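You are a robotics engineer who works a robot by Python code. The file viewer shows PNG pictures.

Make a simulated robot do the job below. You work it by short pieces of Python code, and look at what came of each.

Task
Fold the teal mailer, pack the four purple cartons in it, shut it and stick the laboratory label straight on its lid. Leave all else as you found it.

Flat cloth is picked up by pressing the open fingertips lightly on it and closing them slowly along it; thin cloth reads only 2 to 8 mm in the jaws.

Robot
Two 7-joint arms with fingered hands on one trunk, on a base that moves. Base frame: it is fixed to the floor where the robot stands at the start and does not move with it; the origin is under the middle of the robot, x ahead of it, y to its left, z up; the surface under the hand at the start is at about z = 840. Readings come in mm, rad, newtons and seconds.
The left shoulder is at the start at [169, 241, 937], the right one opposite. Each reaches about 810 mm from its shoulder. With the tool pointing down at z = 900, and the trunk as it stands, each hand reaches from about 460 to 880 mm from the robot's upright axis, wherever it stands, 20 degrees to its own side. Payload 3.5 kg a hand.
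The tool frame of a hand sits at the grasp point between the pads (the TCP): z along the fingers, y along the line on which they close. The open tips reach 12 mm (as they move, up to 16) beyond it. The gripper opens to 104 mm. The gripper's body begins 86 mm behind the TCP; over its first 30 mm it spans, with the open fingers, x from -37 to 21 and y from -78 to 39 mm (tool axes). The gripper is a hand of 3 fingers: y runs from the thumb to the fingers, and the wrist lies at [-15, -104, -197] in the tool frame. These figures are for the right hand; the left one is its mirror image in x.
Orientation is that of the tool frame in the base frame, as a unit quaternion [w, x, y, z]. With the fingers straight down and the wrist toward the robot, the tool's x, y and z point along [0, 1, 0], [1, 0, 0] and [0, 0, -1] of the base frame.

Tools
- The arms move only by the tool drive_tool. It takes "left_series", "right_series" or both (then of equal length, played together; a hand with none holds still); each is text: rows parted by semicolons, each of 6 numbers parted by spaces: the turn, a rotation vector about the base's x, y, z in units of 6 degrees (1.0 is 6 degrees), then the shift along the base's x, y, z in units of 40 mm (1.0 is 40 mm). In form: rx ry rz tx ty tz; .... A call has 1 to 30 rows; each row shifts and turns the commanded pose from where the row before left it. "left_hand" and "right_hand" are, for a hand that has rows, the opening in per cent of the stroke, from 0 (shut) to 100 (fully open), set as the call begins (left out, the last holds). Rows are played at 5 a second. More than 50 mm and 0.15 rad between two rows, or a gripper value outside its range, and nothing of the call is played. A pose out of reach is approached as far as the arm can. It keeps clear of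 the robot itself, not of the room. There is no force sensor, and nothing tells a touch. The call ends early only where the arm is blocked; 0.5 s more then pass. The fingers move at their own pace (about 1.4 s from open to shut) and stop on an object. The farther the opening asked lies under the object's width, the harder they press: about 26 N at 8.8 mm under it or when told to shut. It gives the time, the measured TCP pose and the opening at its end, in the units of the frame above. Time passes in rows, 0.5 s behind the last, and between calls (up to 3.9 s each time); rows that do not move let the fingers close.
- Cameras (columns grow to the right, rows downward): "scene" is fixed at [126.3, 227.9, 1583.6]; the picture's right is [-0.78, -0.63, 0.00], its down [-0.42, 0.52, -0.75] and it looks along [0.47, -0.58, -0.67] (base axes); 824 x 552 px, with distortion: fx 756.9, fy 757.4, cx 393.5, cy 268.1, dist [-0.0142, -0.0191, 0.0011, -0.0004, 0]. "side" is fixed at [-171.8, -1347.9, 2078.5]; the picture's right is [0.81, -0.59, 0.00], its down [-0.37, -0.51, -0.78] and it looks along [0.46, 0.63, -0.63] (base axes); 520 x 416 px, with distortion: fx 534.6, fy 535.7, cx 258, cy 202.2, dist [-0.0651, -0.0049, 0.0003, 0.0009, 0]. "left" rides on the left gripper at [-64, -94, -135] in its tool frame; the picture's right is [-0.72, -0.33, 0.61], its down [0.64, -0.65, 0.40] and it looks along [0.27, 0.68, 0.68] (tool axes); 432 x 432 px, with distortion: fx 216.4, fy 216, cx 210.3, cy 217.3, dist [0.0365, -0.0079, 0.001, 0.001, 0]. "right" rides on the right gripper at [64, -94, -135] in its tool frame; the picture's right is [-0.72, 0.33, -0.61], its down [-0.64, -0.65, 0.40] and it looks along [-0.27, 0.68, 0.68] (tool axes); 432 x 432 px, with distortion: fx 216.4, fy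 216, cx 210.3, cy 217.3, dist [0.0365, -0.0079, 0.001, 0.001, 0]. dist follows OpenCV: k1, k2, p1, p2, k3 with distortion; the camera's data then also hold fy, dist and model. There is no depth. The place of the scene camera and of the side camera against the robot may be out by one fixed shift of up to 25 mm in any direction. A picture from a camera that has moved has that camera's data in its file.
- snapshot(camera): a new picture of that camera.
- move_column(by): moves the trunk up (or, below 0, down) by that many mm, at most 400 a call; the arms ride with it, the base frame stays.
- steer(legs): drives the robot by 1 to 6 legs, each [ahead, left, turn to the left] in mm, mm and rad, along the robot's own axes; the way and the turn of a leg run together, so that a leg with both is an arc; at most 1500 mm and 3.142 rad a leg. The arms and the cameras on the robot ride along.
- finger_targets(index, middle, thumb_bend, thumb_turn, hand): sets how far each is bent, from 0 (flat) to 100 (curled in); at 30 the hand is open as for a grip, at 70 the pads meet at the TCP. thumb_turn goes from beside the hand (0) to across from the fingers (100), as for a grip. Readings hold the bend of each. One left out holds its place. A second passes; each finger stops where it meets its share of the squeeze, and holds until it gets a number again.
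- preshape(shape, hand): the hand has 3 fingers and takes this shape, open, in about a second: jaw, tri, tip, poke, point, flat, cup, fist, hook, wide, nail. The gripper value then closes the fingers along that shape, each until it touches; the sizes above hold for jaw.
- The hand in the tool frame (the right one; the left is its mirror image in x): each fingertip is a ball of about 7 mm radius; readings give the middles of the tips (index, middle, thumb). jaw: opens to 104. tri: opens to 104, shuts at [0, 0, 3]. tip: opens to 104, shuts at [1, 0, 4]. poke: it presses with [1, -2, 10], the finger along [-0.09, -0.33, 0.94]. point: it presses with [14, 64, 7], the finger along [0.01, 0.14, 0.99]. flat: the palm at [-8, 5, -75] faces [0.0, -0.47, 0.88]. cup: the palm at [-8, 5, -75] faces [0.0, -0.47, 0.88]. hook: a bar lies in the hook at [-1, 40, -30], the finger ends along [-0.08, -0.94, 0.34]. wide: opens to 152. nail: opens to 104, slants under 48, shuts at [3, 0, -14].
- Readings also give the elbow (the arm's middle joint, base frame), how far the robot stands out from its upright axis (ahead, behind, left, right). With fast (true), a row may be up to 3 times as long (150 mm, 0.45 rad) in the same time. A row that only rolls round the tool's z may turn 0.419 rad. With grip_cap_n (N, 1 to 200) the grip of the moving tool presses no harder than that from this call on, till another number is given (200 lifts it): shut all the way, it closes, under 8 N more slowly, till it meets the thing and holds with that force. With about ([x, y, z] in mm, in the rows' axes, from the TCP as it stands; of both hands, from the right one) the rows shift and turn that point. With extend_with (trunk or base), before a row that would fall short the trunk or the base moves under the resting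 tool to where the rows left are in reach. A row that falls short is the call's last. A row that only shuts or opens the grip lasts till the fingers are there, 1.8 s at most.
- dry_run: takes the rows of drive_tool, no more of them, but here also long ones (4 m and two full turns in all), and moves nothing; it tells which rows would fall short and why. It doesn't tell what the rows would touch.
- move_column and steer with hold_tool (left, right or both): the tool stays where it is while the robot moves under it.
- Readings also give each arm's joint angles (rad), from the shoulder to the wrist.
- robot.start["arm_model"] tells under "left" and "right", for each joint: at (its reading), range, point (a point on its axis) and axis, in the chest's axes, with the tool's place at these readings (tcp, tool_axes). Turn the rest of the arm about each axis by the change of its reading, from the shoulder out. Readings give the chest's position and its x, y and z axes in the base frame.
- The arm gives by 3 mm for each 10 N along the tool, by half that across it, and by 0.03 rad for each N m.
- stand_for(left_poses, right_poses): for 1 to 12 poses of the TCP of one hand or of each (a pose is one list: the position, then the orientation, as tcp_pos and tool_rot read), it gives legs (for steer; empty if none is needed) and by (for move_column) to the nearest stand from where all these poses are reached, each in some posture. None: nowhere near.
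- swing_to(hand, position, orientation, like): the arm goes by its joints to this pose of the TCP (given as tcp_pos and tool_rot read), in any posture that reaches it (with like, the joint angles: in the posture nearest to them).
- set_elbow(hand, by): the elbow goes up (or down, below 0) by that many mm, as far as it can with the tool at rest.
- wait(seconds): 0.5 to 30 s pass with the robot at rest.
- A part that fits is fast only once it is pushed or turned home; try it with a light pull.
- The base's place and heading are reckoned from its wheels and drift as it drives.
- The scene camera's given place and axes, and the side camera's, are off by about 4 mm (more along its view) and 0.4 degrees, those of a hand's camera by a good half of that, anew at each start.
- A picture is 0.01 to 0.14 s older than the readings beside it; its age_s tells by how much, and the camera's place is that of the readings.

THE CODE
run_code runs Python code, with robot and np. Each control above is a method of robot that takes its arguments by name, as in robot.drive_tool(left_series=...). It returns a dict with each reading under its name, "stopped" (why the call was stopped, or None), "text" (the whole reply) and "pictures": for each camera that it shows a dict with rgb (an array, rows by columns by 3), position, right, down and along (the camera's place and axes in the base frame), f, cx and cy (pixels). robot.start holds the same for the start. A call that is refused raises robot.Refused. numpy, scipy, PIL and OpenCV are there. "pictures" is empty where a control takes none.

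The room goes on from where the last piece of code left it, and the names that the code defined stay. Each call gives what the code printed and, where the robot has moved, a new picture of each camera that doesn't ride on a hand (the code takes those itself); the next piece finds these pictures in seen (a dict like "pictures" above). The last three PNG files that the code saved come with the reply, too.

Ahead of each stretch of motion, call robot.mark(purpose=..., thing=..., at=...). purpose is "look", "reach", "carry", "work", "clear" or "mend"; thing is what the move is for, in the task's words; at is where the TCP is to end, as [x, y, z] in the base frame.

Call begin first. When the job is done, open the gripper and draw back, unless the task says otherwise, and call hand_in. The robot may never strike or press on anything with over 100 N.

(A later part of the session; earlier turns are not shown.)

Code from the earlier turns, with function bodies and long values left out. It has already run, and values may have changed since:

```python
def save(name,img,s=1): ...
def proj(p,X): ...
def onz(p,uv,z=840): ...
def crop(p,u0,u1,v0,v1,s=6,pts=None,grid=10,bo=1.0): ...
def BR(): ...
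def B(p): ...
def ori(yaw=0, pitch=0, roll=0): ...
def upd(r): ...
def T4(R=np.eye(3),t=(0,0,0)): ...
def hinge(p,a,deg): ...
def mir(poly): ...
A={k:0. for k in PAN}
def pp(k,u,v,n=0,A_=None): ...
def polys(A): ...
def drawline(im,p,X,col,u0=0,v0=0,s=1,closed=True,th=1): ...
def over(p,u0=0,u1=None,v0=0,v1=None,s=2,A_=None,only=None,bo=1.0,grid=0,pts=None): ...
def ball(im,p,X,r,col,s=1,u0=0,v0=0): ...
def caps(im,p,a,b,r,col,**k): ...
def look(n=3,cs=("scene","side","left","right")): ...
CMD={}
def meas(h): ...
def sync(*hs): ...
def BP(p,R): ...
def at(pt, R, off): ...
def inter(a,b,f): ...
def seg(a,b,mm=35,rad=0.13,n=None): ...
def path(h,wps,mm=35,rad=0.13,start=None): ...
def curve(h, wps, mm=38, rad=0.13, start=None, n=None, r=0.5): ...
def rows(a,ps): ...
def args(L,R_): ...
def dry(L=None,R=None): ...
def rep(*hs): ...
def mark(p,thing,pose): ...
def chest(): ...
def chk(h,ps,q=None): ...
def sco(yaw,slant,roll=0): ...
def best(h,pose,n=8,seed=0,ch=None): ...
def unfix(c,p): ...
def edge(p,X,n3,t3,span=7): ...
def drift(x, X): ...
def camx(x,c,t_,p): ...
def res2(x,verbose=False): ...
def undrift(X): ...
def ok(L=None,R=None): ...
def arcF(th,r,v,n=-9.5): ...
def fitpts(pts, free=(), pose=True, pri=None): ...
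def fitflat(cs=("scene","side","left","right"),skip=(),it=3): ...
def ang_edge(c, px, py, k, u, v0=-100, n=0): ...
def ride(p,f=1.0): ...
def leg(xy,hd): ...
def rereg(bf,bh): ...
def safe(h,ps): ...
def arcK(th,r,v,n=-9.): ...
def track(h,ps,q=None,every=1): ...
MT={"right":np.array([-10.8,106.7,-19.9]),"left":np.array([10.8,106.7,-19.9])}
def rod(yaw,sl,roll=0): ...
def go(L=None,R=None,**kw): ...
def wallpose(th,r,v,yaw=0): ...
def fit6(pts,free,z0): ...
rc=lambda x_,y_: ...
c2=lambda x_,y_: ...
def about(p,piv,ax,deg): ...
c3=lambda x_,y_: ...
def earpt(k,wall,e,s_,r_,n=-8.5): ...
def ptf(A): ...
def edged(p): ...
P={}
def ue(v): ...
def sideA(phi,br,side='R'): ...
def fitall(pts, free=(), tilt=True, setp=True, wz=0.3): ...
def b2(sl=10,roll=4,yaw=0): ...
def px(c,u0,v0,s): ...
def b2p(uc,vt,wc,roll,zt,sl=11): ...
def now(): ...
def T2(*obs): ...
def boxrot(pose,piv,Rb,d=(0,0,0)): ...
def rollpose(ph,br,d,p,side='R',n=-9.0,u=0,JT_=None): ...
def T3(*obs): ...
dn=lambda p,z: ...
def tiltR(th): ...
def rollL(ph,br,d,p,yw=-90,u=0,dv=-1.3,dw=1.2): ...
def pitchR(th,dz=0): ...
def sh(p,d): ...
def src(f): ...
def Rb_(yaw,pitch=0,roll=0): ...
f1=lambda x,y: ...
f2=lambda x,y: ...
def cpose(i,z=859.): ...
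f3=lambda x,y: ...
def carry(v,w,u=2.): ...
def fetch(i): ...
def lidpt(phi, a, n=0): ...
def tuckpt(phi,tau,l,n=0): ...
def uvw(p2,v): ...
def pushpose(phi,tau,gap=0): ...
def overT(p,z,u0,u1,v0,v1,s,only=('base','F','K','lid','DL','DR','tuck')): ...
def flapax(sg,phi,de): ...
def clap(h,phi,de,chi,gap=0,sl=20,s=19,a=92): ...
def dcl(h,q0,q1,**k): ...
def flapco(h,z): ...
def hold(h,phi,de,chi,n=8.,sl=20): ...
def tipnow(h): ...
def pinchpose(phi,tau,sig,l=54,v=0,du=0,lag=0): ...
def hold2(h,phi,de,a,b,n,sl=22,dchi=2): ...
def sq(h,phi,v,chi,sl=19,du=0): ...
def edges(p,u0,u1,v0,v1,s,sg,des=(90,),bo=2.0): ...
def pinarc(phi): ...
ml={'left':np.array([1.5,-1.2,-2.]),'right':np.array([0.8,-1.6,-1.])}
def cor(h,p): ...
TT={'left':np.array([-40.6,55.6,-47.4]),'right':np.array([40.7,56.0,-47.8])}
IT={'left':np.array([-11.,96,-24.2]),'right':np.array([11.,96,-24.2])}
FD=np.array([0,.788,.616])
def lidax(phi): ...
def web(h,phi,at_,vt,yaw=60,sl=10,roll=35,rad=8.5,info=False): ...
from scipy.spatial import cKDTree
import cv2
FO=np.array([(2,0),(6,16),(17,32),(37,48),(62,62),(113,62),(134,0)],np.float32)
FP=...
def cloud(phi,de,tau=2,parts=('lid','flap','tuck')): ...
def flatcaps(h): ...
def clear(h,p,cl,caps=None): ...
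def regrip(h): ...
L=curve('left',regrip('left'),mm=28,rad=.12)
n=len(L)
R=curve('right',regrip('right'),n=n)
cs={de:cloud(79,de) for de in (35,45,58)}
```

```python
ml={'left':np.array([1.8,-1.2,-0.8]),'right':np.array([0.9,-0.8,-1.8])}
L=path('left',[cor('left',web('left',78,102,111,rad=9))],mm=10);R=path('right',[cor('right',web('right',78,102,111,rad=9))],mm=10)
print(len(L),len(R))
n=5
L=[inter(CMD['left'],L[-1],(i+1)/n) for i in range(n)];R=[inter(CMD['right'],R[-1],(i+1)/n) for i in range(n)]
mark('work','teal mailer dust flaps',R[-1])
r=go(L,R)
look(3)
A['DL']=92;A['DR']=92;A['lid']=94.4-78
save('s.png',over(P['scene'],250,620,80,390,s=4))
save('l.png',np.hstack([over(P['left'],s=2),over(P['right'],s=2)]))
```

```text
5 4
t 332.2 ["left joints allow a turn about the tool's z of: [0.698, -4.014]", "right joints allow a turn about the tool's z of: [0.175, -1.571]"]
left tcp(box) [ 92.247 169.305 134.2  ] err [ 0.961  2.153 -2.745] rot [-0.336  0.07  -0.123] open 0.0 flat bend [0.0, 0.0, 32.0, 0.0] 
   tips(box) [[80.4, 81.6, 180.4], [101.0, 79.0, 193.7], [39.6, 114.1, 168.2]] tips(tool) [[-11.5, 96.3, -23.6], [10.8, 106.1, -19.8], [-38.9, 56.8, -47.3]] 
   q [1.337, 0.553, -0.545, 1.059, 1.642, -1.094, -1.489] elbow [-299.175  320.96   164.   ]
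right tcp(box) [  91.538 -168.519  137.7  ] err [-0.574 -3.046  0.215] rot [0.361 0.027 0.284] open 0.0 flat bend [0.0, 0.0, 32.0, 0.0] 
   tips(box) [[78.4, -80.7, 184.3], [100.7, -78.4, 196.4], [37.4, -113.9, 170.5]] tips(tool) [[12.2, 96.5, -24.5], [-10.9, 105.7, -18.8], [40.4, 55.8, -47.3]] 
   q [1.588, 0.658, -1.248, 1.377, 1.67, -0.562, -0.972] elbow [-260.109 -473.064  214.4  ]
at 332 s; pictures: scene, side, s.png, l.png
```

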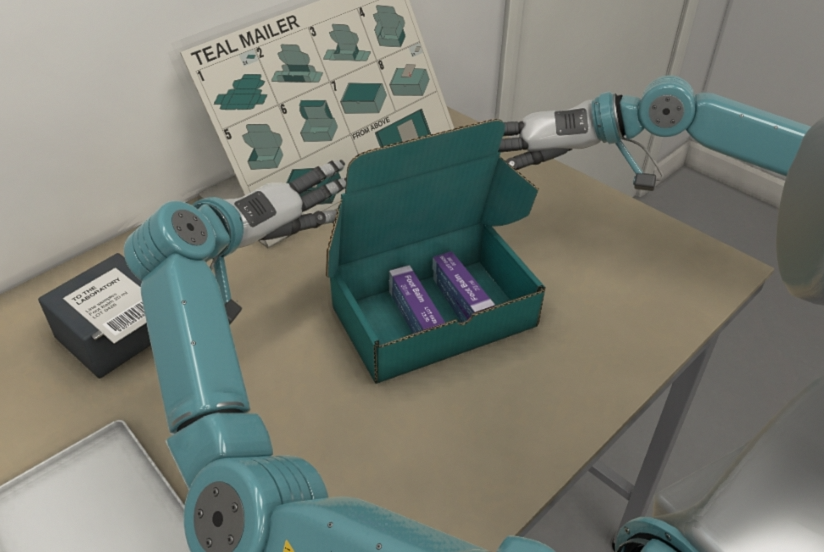

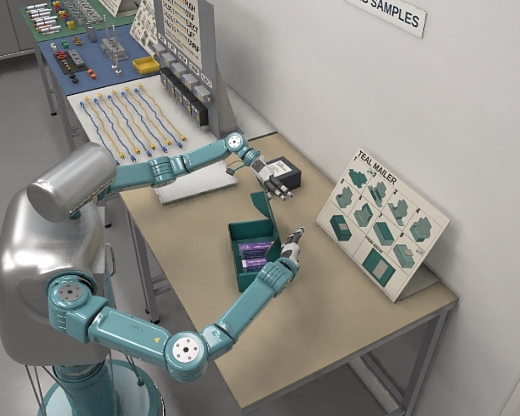

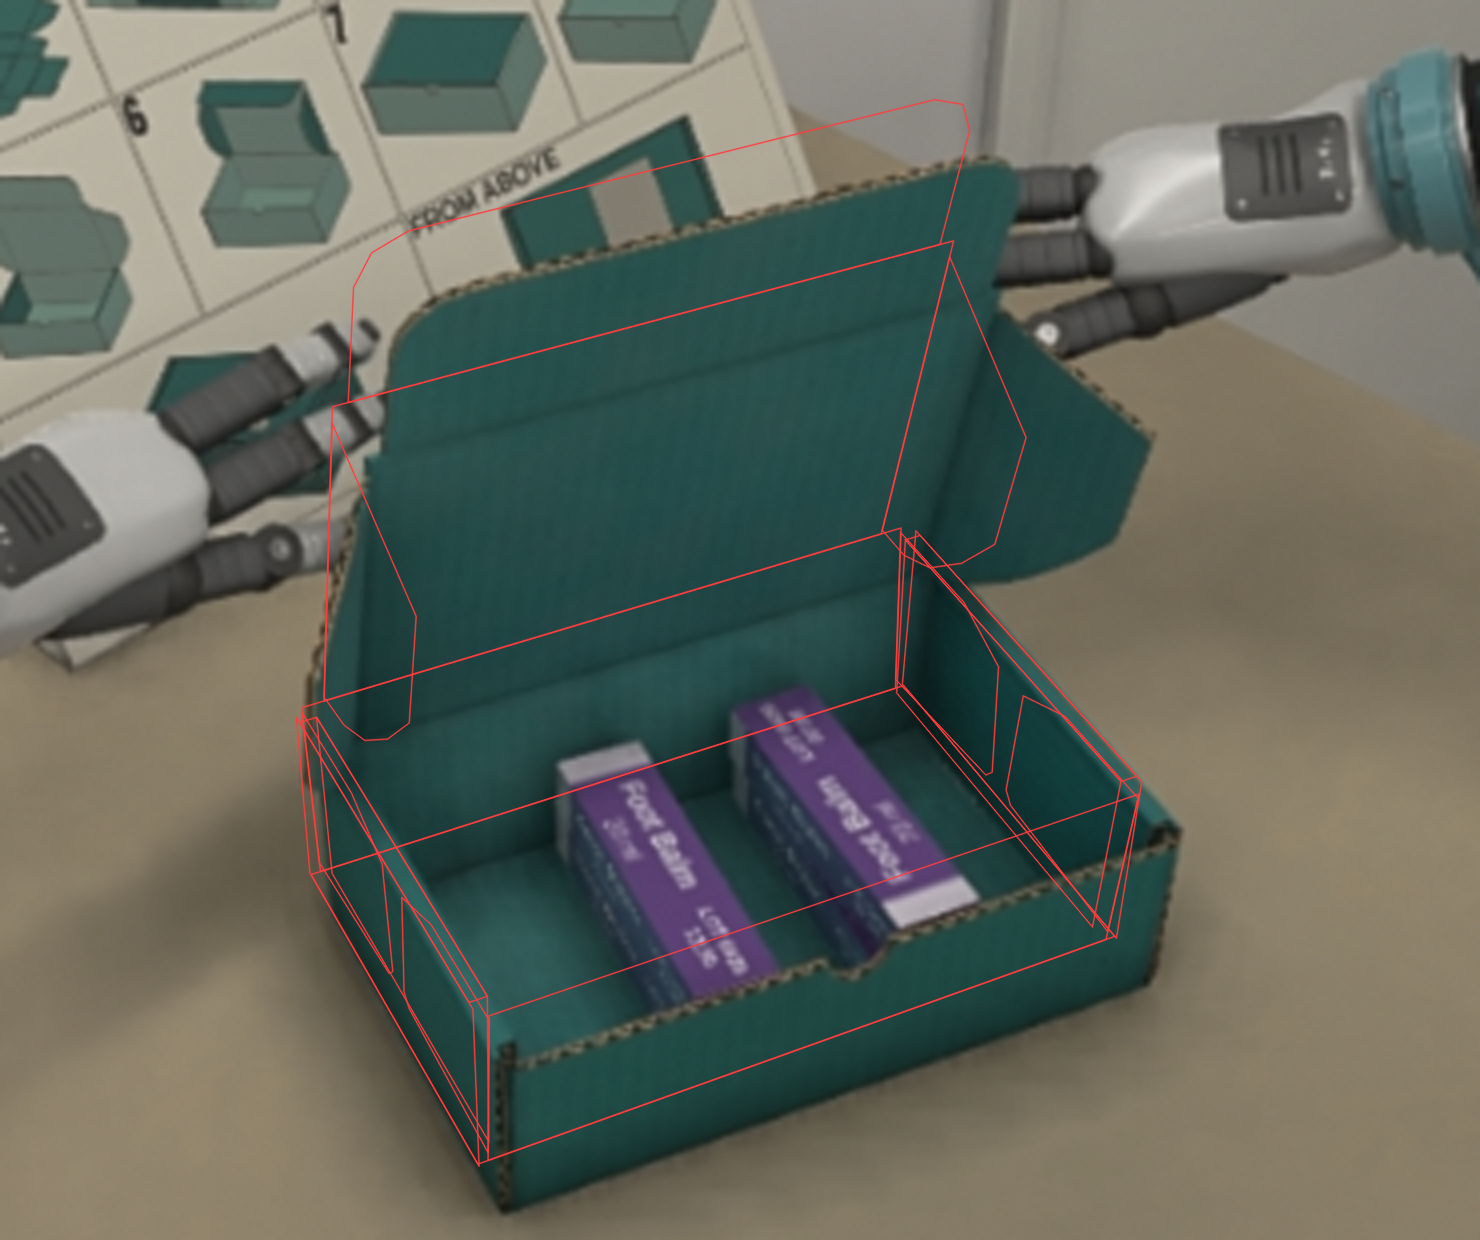

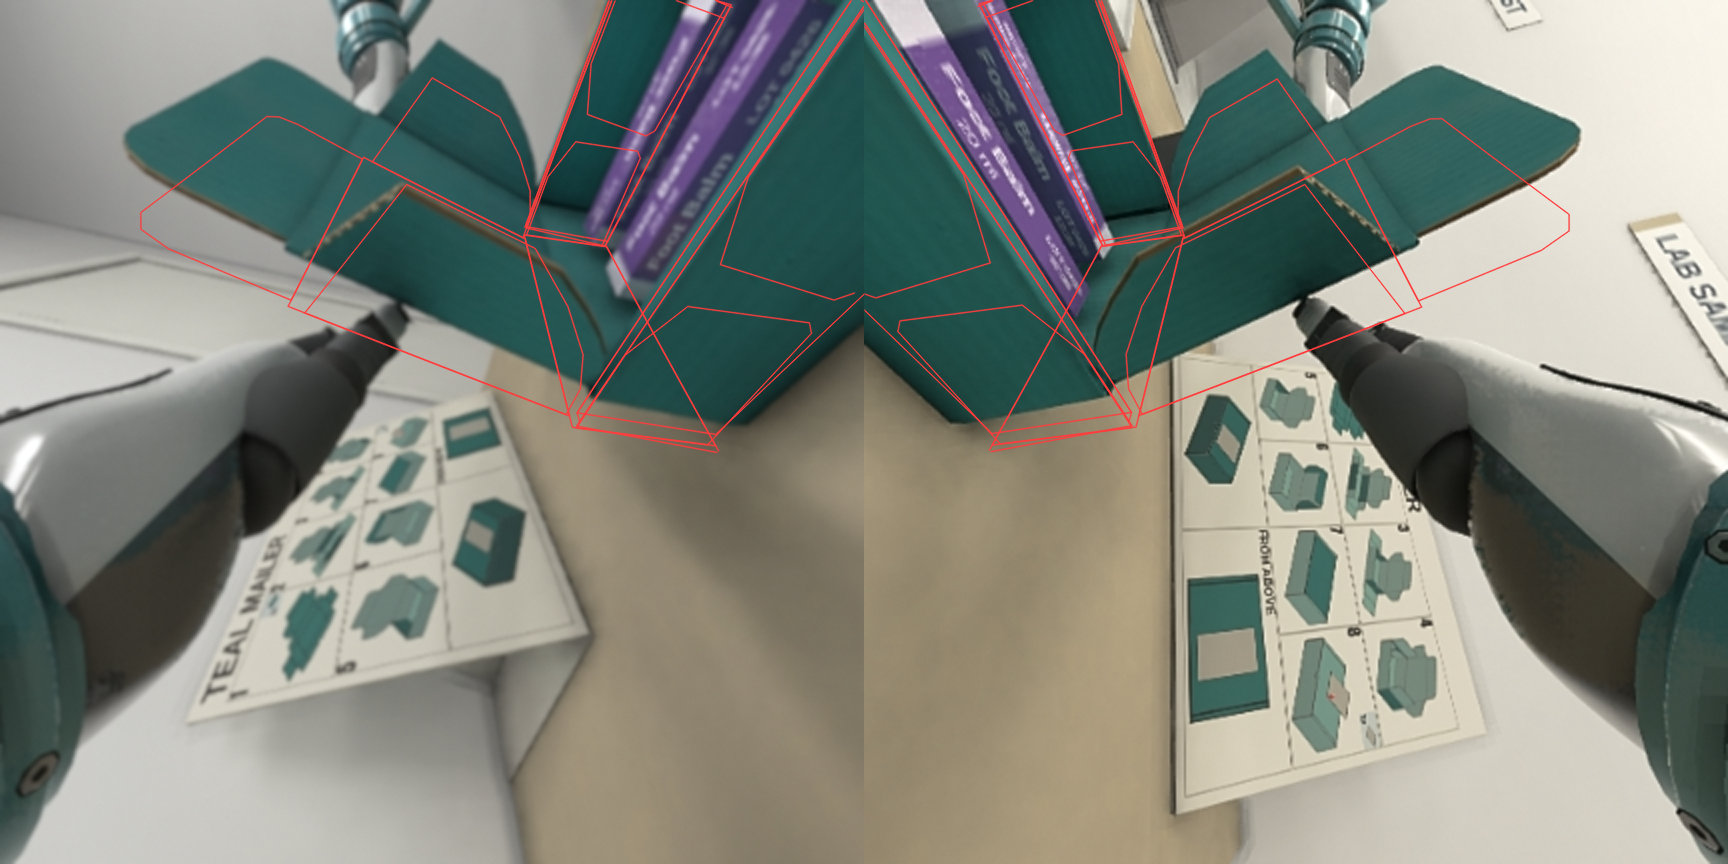

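```python
s_=px('scene',250,80,4); l_=px('left',0,0,2); r_=px('right',-432,0,2)
pts=[s_('base',-72,117.5,0,503,1213),s_('base',-72,-117.5,0,1152,985),s_('F',-143,114,0,516,1066),s_('F',-143,-114,0,1178,845),
 s_('lid',284,106,0,366,458),s_('DR',256,-168,0,1153,436),s_('DR',205,-168,0,1117,542),
 l_('lid',284,106,0,287,246),l_('DL',256,168,0,404,185),l_('DR',256,-168,0,440,41),l_('DR',205,-168,0,499,78),l_('base',72,117.5,0,746,423),l_('tuck',344,96,0,126,135),
 r_('lid',284,-106,0,1418,243),r_('DR',256,-168,0,1299,168),r_('DL',256,168,0,1267,50),r_('base',72,-117.5,0,957,423),r_('tuck',344,-96,0,1579,130)]
A['DL']=57;A['DR']=57
z=fitall(pts,free=('lid','DL','DR','tuck','K'))
print('phi',180-A['K']-A['lid'])
save('s.png',over(P['scene'],250,620,80,390,s=4))
save('l.png',np.hstack([over(P['left'],s=2),over(P['right'],s=2)]))
rep('left','right')
```

```text
d [-19.4  -0.2  -2. ] yaw/pitch/roll [-0.5 -1.1  0.1] {'lid': 17.9, 'DL': 53.6, 'DR': 55.7, 'tuck': 5.4, 'K': 85.4}
res [('scbase', [-1.7, -0.4]), ('lelid', [2.0, -0.1]), ('leDR', [2.4, 2.1]), ('rituck', [3.9, 0.5])]
{'O': array([ 526.813, -370.744,  840.   ]), 'ang': np.float64(-0.47179780278939604)}
phi 76.72174969198298
left tcp(box) [110.117 170.52  134.2  ] err [ 0.942  2.162 -2.745] rot [-0.336  0.067 -0.123] open 0.0 flat bend [0.0, 0.0, 32.0, 0.0] 
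   tips(box) [[99.1, 82.7, 180.4], [119.7, 80.3, 193.7], [58.0, 114.8, 168.2]] tips(tool) [[-11.5, 96.3, -23.6], [10.8, 106.1, -19.8], [-38.9, 56.8, -47.3]] 
   q [1.337, 0.553, -0.545, 1.059, 1.642, -1.094, -1.489] elbow [-282.683  318.571  164.   ]
right tcp(box) [ 112.513 -167.297  137.7  ] err [-0.546 -3.051  0.215] rot [0.361 0.031 0.284] open 0.0 flat bend [0.0, 0.0, 32.0, 0.0] 
   tips(box) [[98.5, -79.6, 184.3], [120.9, -77.1, 196.4], [57.9, -113.2, 170.5]] tips(tool) [[12.2, 96.5, -24.5], [-10.9, 105.7, -18.8], [40.4, 55.8, -47.3]] 
   q [1.588, 0.658, -1.248, 1.377, 1.67, -0.562, -0.972] elbow [-236.321 -475.06   214.4  ]
at 332 s; pictures: s.png, l.png
```

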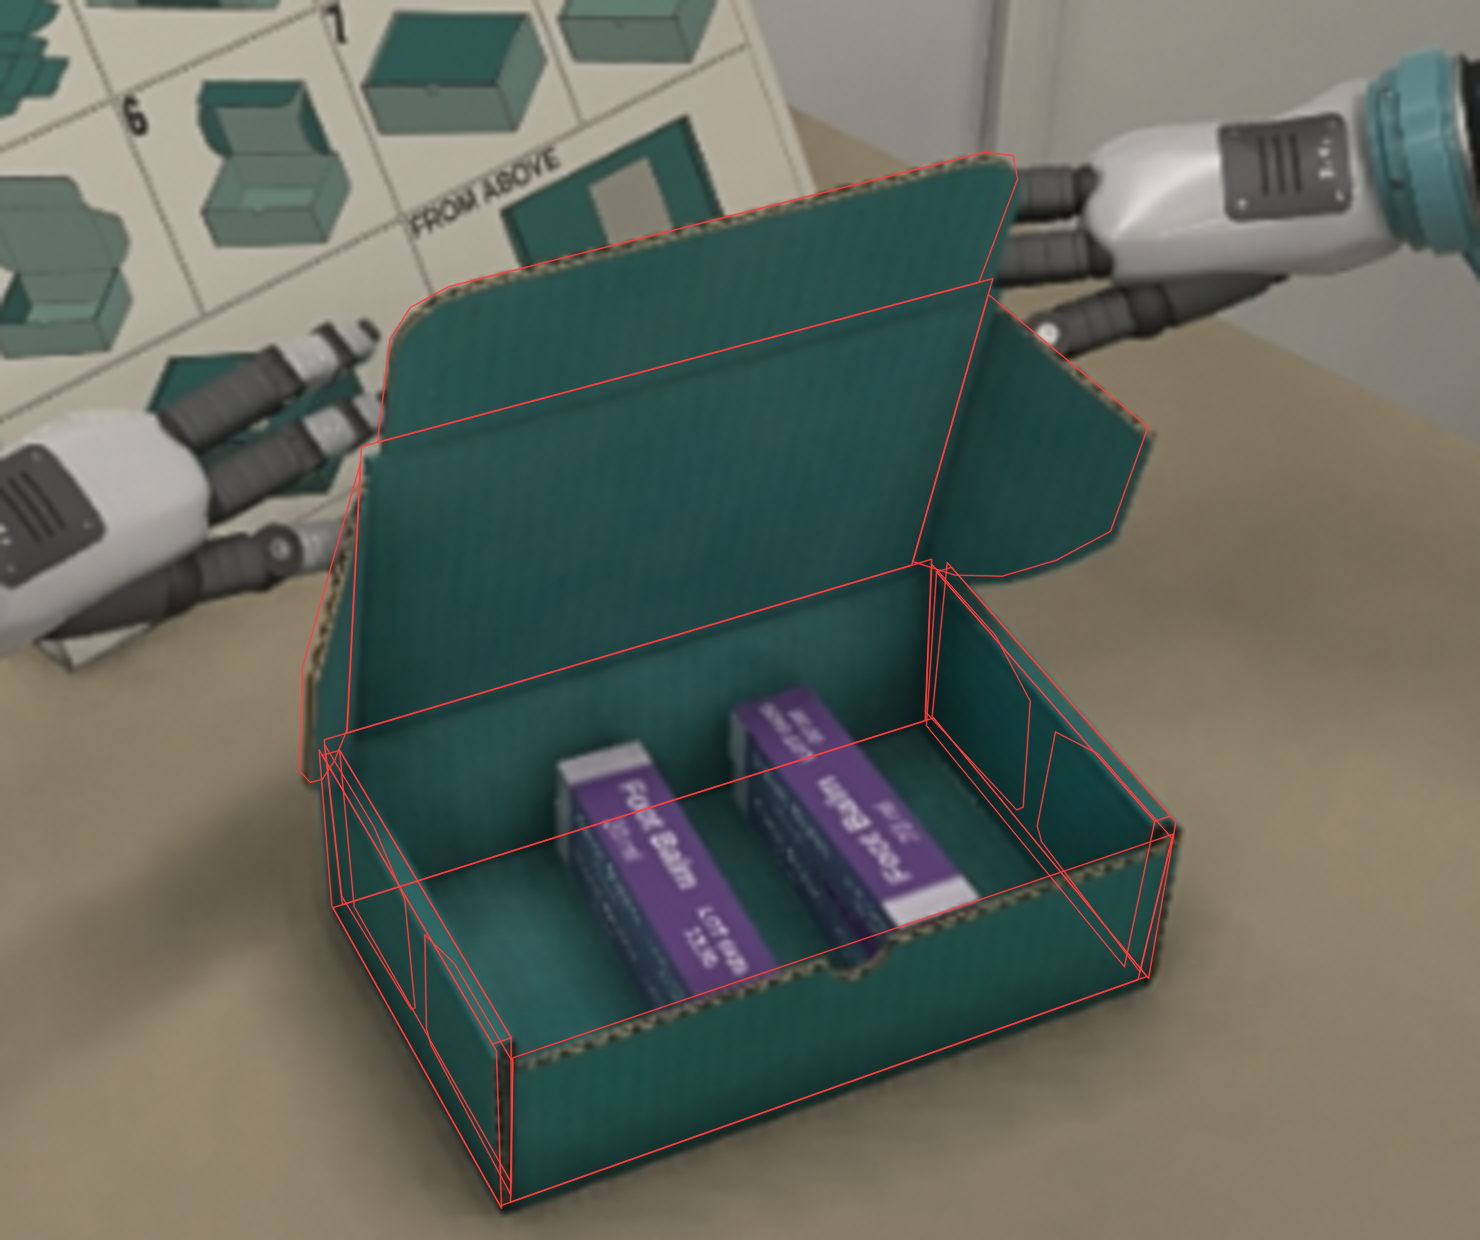

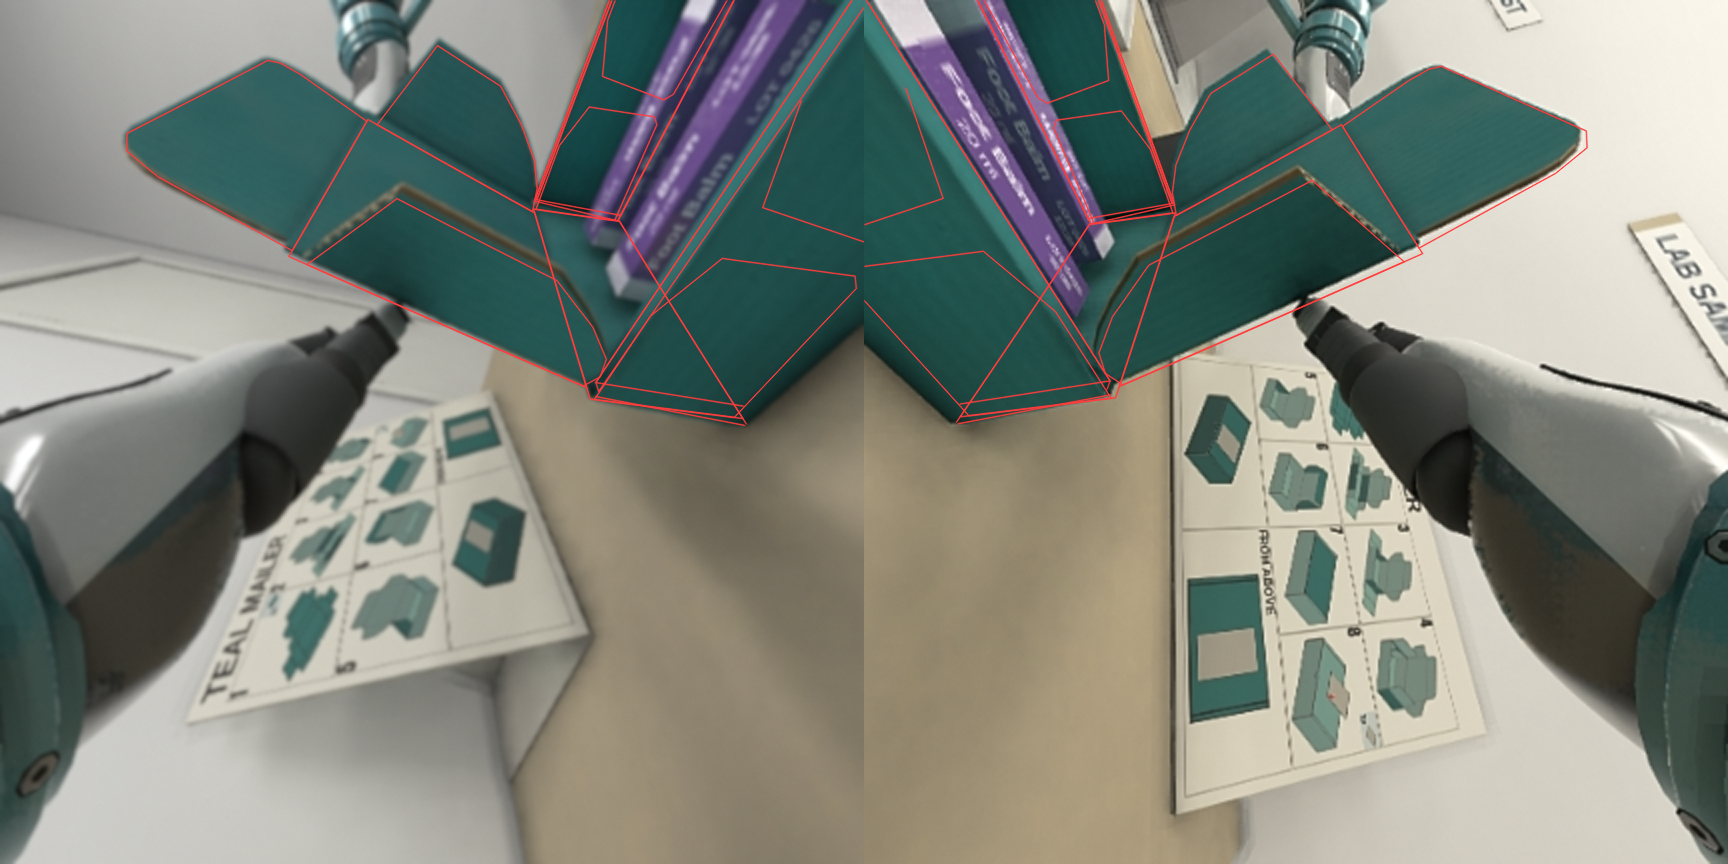

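```python
def rayof(p,uv):
    a=onz(p,uv,840.); o=np.array(p['position'],float); d=a-o; return o,d/np.linalg.norm(d)
def tooltri(uvL,uvR,p=None):
    p=p or P['scene']; Am=[];b=[]
    for h,uv in(('left',uvL),('right',uvR)):
        o,d=rayof(p,uv); pm,Rm=meas(h); o=Rm.T@(o-pm); d=Rm.T@d
        if h=='left': o=o*[-1,1,1]; d=d*[-1,1,1]
        M=np.eye(3)-np.outer(d,d); Am.append(M); b.append(M@o)
    x,res,_,_=np.linalg.lstsq(np.vstack(Am),np.concatenate(b),rcond=None); 
    return x,np.sqrt(res)
cv=lambda x,y:(250+x/4-.5,80+y/4-.5)
I_=np.array([1.,0,0]);Pm=np.array([0,-.616,.788])
for nm,a,b in [('IPdot',(282,548),(1047,332)),('mcp',(185,578),(1150,303))]:
    x,e=tooltri(cv(*a),cv(*b)); d=x-TT['right']; print(nm,x.round(1),e,'rel thumb tip f,i,p',np.round([d@FD,d@I_,d@Pm],1))
ims=[]
for h,(u0,u1,v0,v1) in (('left',(250,360,150,260)),('right',(480,590,90,200))):
    pm,Rm=meas(h); c=flatcaps(h); pts=[pm+Rm@(c[k][0]+(c[k][1]-c[k][0])*t) for k in('index','middle','thumb') for t in np.linspace(0,1,10)]
    im=crop(P['scene'],u0,u1,v0,v1,8,grid=0)
    from PIL import Image,ImageDraw
    im=np.array(im)
    for X in pts:
        q=proj(P['scene'],X); cv2.circle(im,(int((q[0]-u0+.5)*8),int((q[1]-v0+.5)*8)),3,(255,0,0),-1)
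    ims.append(im)
save('t.png',np.hstack(ims))
ims=[]
for h in ('left','right'):
    pm,Rm=meas(h); c=flatcaps(h); pts=[pm+Rm@(c[k][0]+(c[k][1]-c[k][0])*t) for k in('index','thumb') for t in np.linspace(0,1,10)]
    u0,u1,v0,v1=(110,220,130,240) if h=='left' else (200,310,130,240)
    im=np.array(crop(P[h],u0,u1,v0,v1,8,grid=0,bo=1.5))
    for X in pts:
        q=proj(P[h],X); cv2.circle(im,(int((q[0]-u0+.5)*8),int((q[1]-v0+.5)*8)),3,(255,0,0),-1)
    ims.append(im)
save('t2.png',np.hstack(ims))
```

```text
IPdot [ 36.2  43.2 -66.1] [1.361] rel thumb tip f,i,p [-21.4  -4.5  -6.5]
mcp [ 28.4  14.2 -83.2] [0.851] rel thumb tip f,i,p [-54.8 -12.3  -2.2]
at 332 s; pictures: t.png, t2.png
```

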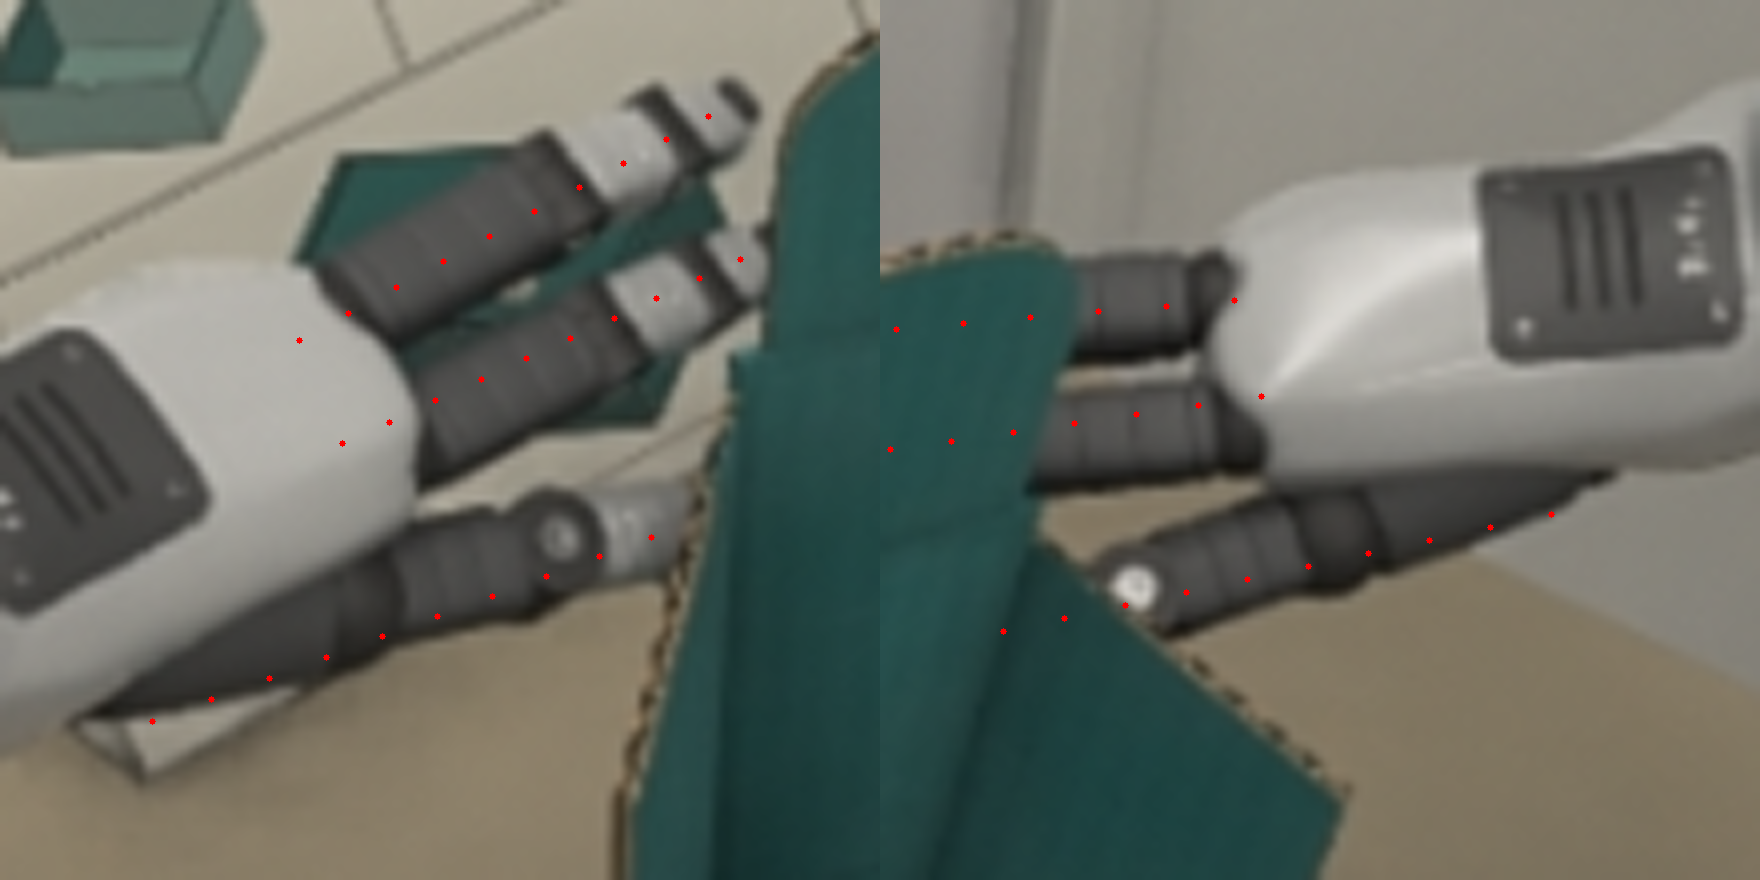

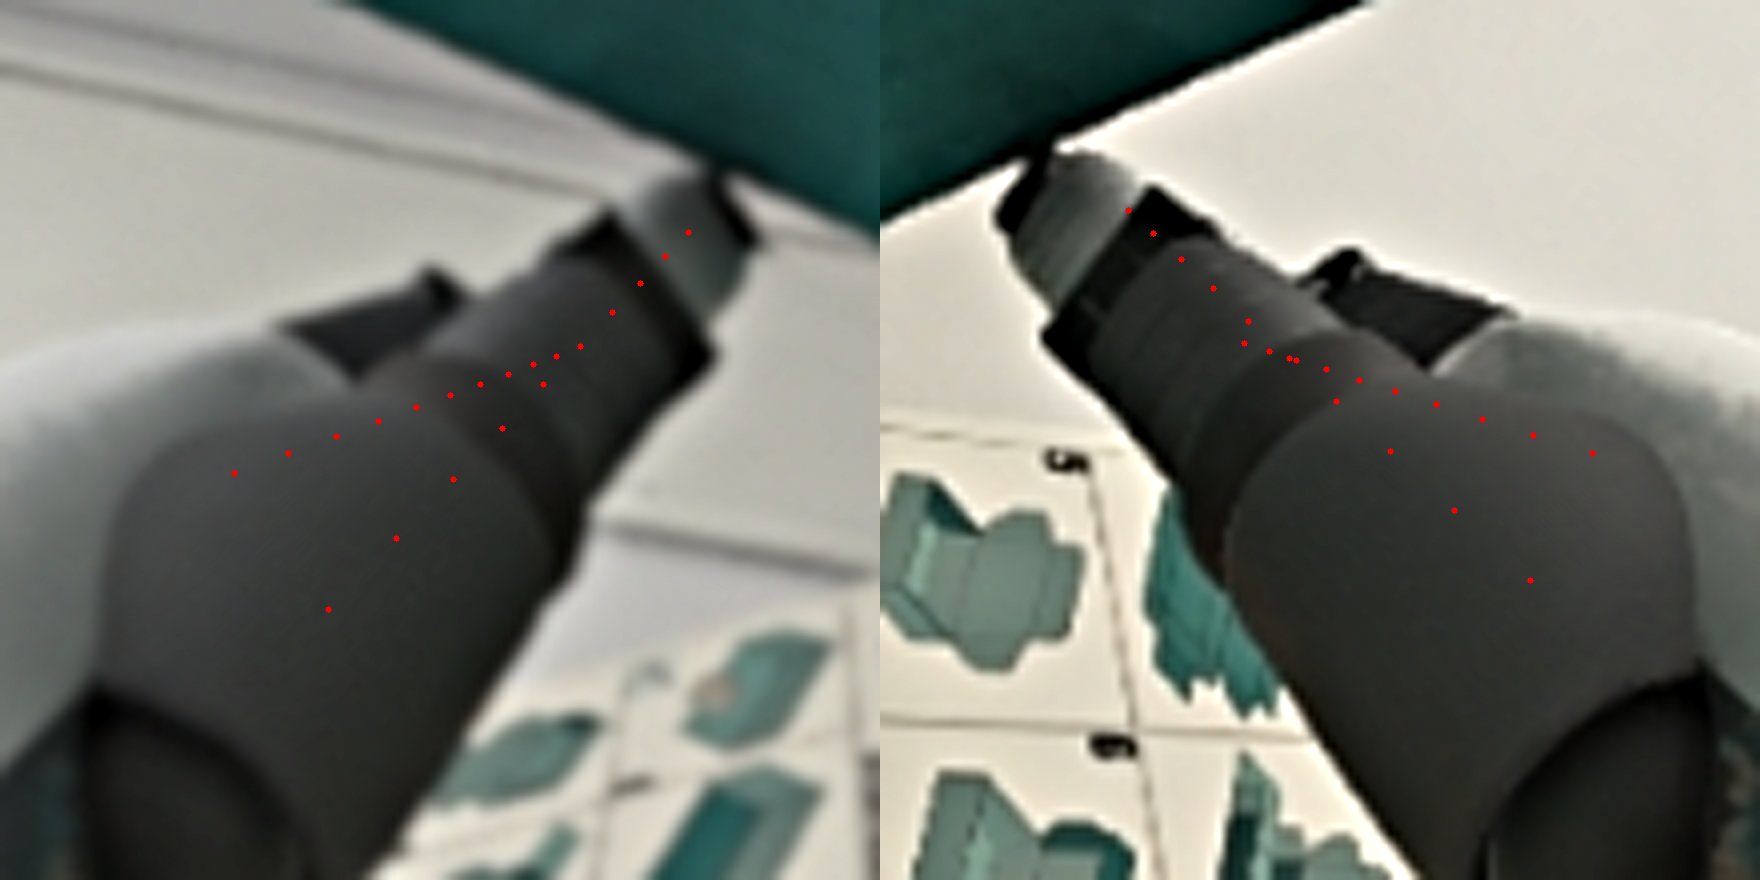

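```python
def flatcaps(h):
    sx=1 if h=='right' else -1; I=np.array([sx,0,0.]); Pm=np.array([0,-.616,.788])
    return {'index':(IT[h],IT[h]-80*FD-1*I,7.5,9.5),'middle':(MT[h],MT[h]-90*FD+0*I,7.5,9.5),'thumb':(TT[h],TT[h]-100*FD-22*I,7.5,11),
            'palm':(IT[h]-100*FD-10*I,np.array([-sx*15,-104,-197.]),22,42),'cam':(np.array([sx*64,-94,-135.]),np.array([sx*64,-94,-135.]),22,22)}
def thp(h,phi,a,d,v,yaw,sl=10,roll=35):
    sg=1 if h=='left' else -1; H,ea,no=lidax(phi)
    return cor(h,at(H+a*ea-d*no+[0,sg*v,0],rod(-sg*yaw,sl,sg*roll),TT[h]))
def seqA(h): return [thp(h,77,95,5,146,48),thp(h,77,90,19,156,-3)]
L=curve('left',seqA('left'),mm=32,rad=.135); n=len(L); R=curve('right',seqA('right'),n=n); print(n)
def seqB(h): return [inter(thp(h,77,90,19,156,-3),thp(h,77,89,30,108.5,-3),f) for f in (.2,.4,.58,.74,.88,1)]
L+=seqB('left');R+=seqB('right')
cs={de:cloud(77,de) for de in (53,90)}
for p in L:
    q=(p[0]+BR()@ml['left'],p[1])
    print(B(q[0]+q[1]@IT['left']).round(),B(q[0]+q[1]@TT['left']).round(),[ (de,clear('left',q,cs[de])['index'],clear('left',q,cs[de])['thumb']) for de in cs])
track('left',L,every=3);track('right',R,every=3)
print(ok(L,R))
```

```text
9
[100. 104. 180.] [ 53. 130. 166.] [(53, 'flap 27', 'flap 9'), (90, 'flap 27', 'flap 15')]
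[ 99. 117. 178.] [ 50. 138. 164.] [(53, 'lid 32', 'flap 13'), (90, 'lid 32', 'flap 23')]
[ 99. 126. 177.] [ 48. 141. 162.] [(53, 'lid 35', 'flap 14'), (90, 'lid 35', 'flap 26')]
[ 99. 133. 175.] [ 46. 142. 161.] [(53, 'flap 34', 'flap 13'), (90, 'lid 38', 'flap 27')]
[ 98. 141. 174.] [ 44. 143. 160.] [(53, 'flap 31', 'flap 13'), (90, 'lid 41', 'flap 28')]
[ 96. 149. 173.] [ 43. 145. 159.] [(53, 'flap 28', 'flap 9'), (90, 'flap 45', 'flap 30')]
[ 94. 158. 172.] [ 42. 147. 158.] [(53, 'flap 26', 'flap 7'), (90, 'flap 49', 'flap 32')]
[ 91. 168. 171.] [ 40. 151. 157.] [(53, 'flap 24', 'flap 6'), (90, 'flap 55', 'flap 36')]
[ 87. 179. 170.] [ 39. 156. 156.] [(53, 'flap 25', 'flap 7'), (90, 'flap 59', 'flap 41')]
[ 85. 170. 169.] [ 37. 146. 155.] [(53, 'flap 15', 'flap -3'), (90, 'flap 49', 'flap 32')]
[ 83. 160. 168.] [ 34. 137. 154.] [(53, 'flap 7', 'flap -9'), (90, 'flap 40', 'flap 22')]
[ 81. 151. 168.] [ 33. 128. 154.] [(53, 'flap 0', 'flap -8'), (90, 'flap 32', 'flap 13')]
[ 79. 144. 167.] [ 31. 121. 153.] [(53, 'flap -5', 'flap -4'), (90, 'flap 24', 'flap 6')]
[ 78. 137. 167.] [ 29. 114. 153.] [(53, 'flap -10', 'flap 2'), (90, 'flap 17', 'flap -1')]
[ 76. 132. 166.] [ 28. 108. 152.] [(53, 'flap -10', 'flap 7'), (90, 'flap 12', 'flap -6')]
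0 0 0.00 mg1.01 [ 1.26  0.65 -0.54  1.25  1.55 -1.   -1.3 ] el [-307.  337.  152.] wr [-47. 316. 252.]
3 0 0.00 mg0.83 [ 1.1   0.82 -0.59  1.68  1.03 -0.83 -0.56] el [-354.  375.  139.] wr [-114.  281.  247.]
6 0 0.00 mg0.57 [ 1.02  0.8  -0.59  1.95  0.45 -1.11  0.03] el [-360.  369.  121.] wr [-157.  221.  244.]
9 0 0.00 mg0.47 [ 1.05  0.73 -0.67  2.05  0.18 -1.41  0.27] el [-346.  351.  114.] wr [-174.  171.  241.]
12 0 0.00 mg0.44 [ 1.09  0.69 -0.76  2.07  0.14 -1.47  0.33] el [-335.  343.  116.] wr [-179.  146.  239.]
14 0 0.00 mg0.43 [ 1.11  0.68 -0.8   2.08  0.13 -1.5   0.36] el [-329.  339.  118.] wr [-182.  133.  238.]
0 0 0.00 mg0.98 [ 1.61  0.75 -1.32  1.54  1.34 -0.51 -0.56] el [-252. -497.  222.] wr [ -42. -315.  252.]
3 0 0.00 mg0.64 [ 1.46  0.78 -1.18  1.87  0.55 -0.89  0.24] el [-265. -508.  194.] wr [-111. -281.  248.]
6 0 0.00 mg0.50 [ 1.43  0.66 -1.18  2.01  0.25 -1.42  0.56] el [-248. -476.  178.] wr [-155. -220.  244.]
9 0 0.00 mg0.25 [ 1.49  0.52 -1.28  2.    0.16 -1.76  0.74] el [-227. -438.  183.] wr [-173. -170.  242.]
12 0 0.00 mg0.21 [ 1.56  0.45 -1.37  1.97  0.2  -1.8   0.82] el [-217. -418.  197.] wr [-178. -144.  240.]
14 0 0.00 mg0.20 [ 1.61  0.42 -1.44  1.95  0.24 -1.81  0.88] el [-211. -408.  210.] wr [-181. -132.  239.]
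True
at 332 s; pictures: scene, side
```

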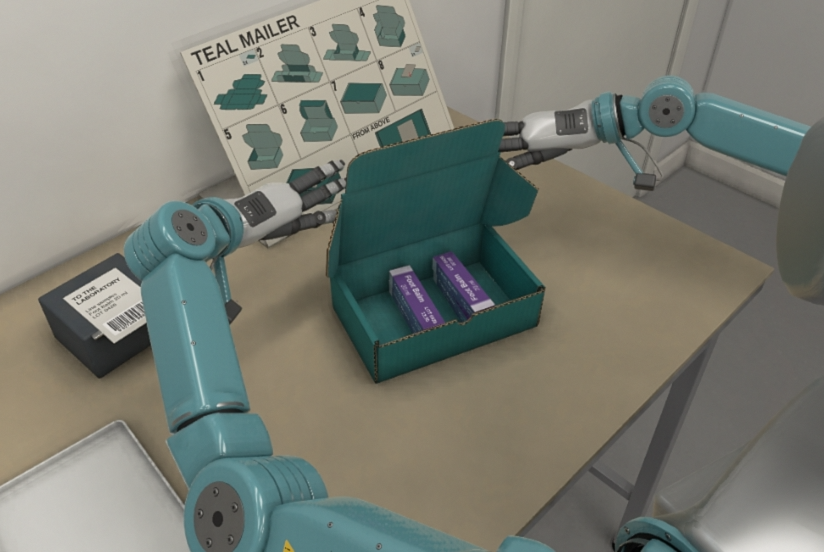

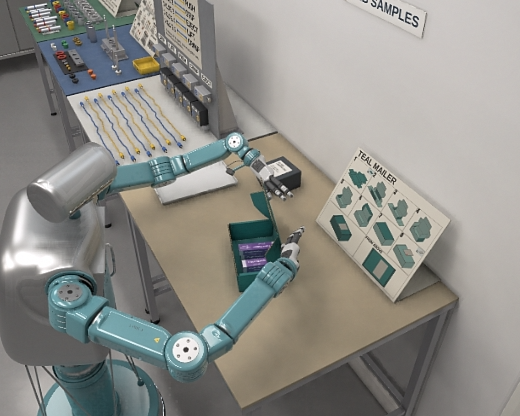

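```python
mark('mend','teal mailer dust flaps',R[-1])
r=go(L,R)
look(3)
A['DL']=92;A['DR']=92
save('s.png',over(P['scene'],250,620,80,390,s=4))
save('l.png',np.hstack([over(P['left'],s=2),over(P['right'],s=2)]))
```

```text
t 335.7 ["left joints allow a turn about the tool's z of: [3.84, -2.443]", "right joints allow a turn about the tool's z of: [0.349, -3.665]"]
left tcp(box) [  2.587 183.463 118.1  ] err [ 0.648  0.625 -2.698] rot [-0.266  0.263  0.191] open 0.0 flat bend [0.0, 0.0, 70.0, 0.0] 
   tips(box) [[76.1, 133.6, 163.7], [87.7, 150.8, 176.8], [30.2, 115.0, 153.7]] tips(tool) [[-11.5, 96.3, -23.6], [10.8, 106.1, -19.8], [-35.0, 57.9, -46.3]] 
   q [1.023, 0.597, -0.672, 2.08, 0.08, -1.517, 0.241] elbow [-330.624  323.861   92.5  ]
right tcp(box) [   2.084 -182.776  120.7  ] err [-0.597 -1.542 -0.714] rot [ 0.287 -0.321 -0.532] open 0.0 flat bend [0.0, 0.0, 70.0, 0.0] 
   tips(box) [[75.1, -132.3, 167.4], [86.9, -151.4, 179.5], [30.8, -115.1, 156.6]] tips(tool) [[12.2, 96.5, -24.5], [-10.9, 105.7, -18.8], [34.5, 58.6, -45.5]] 
   q [1.487, 0.403, -1.299, 1.965, 0.122, -1.841, 0.764] elbow [-217.442 -404.468  178.2  ]
at 337 s; pictures: scene, side, s.png, l.png
```

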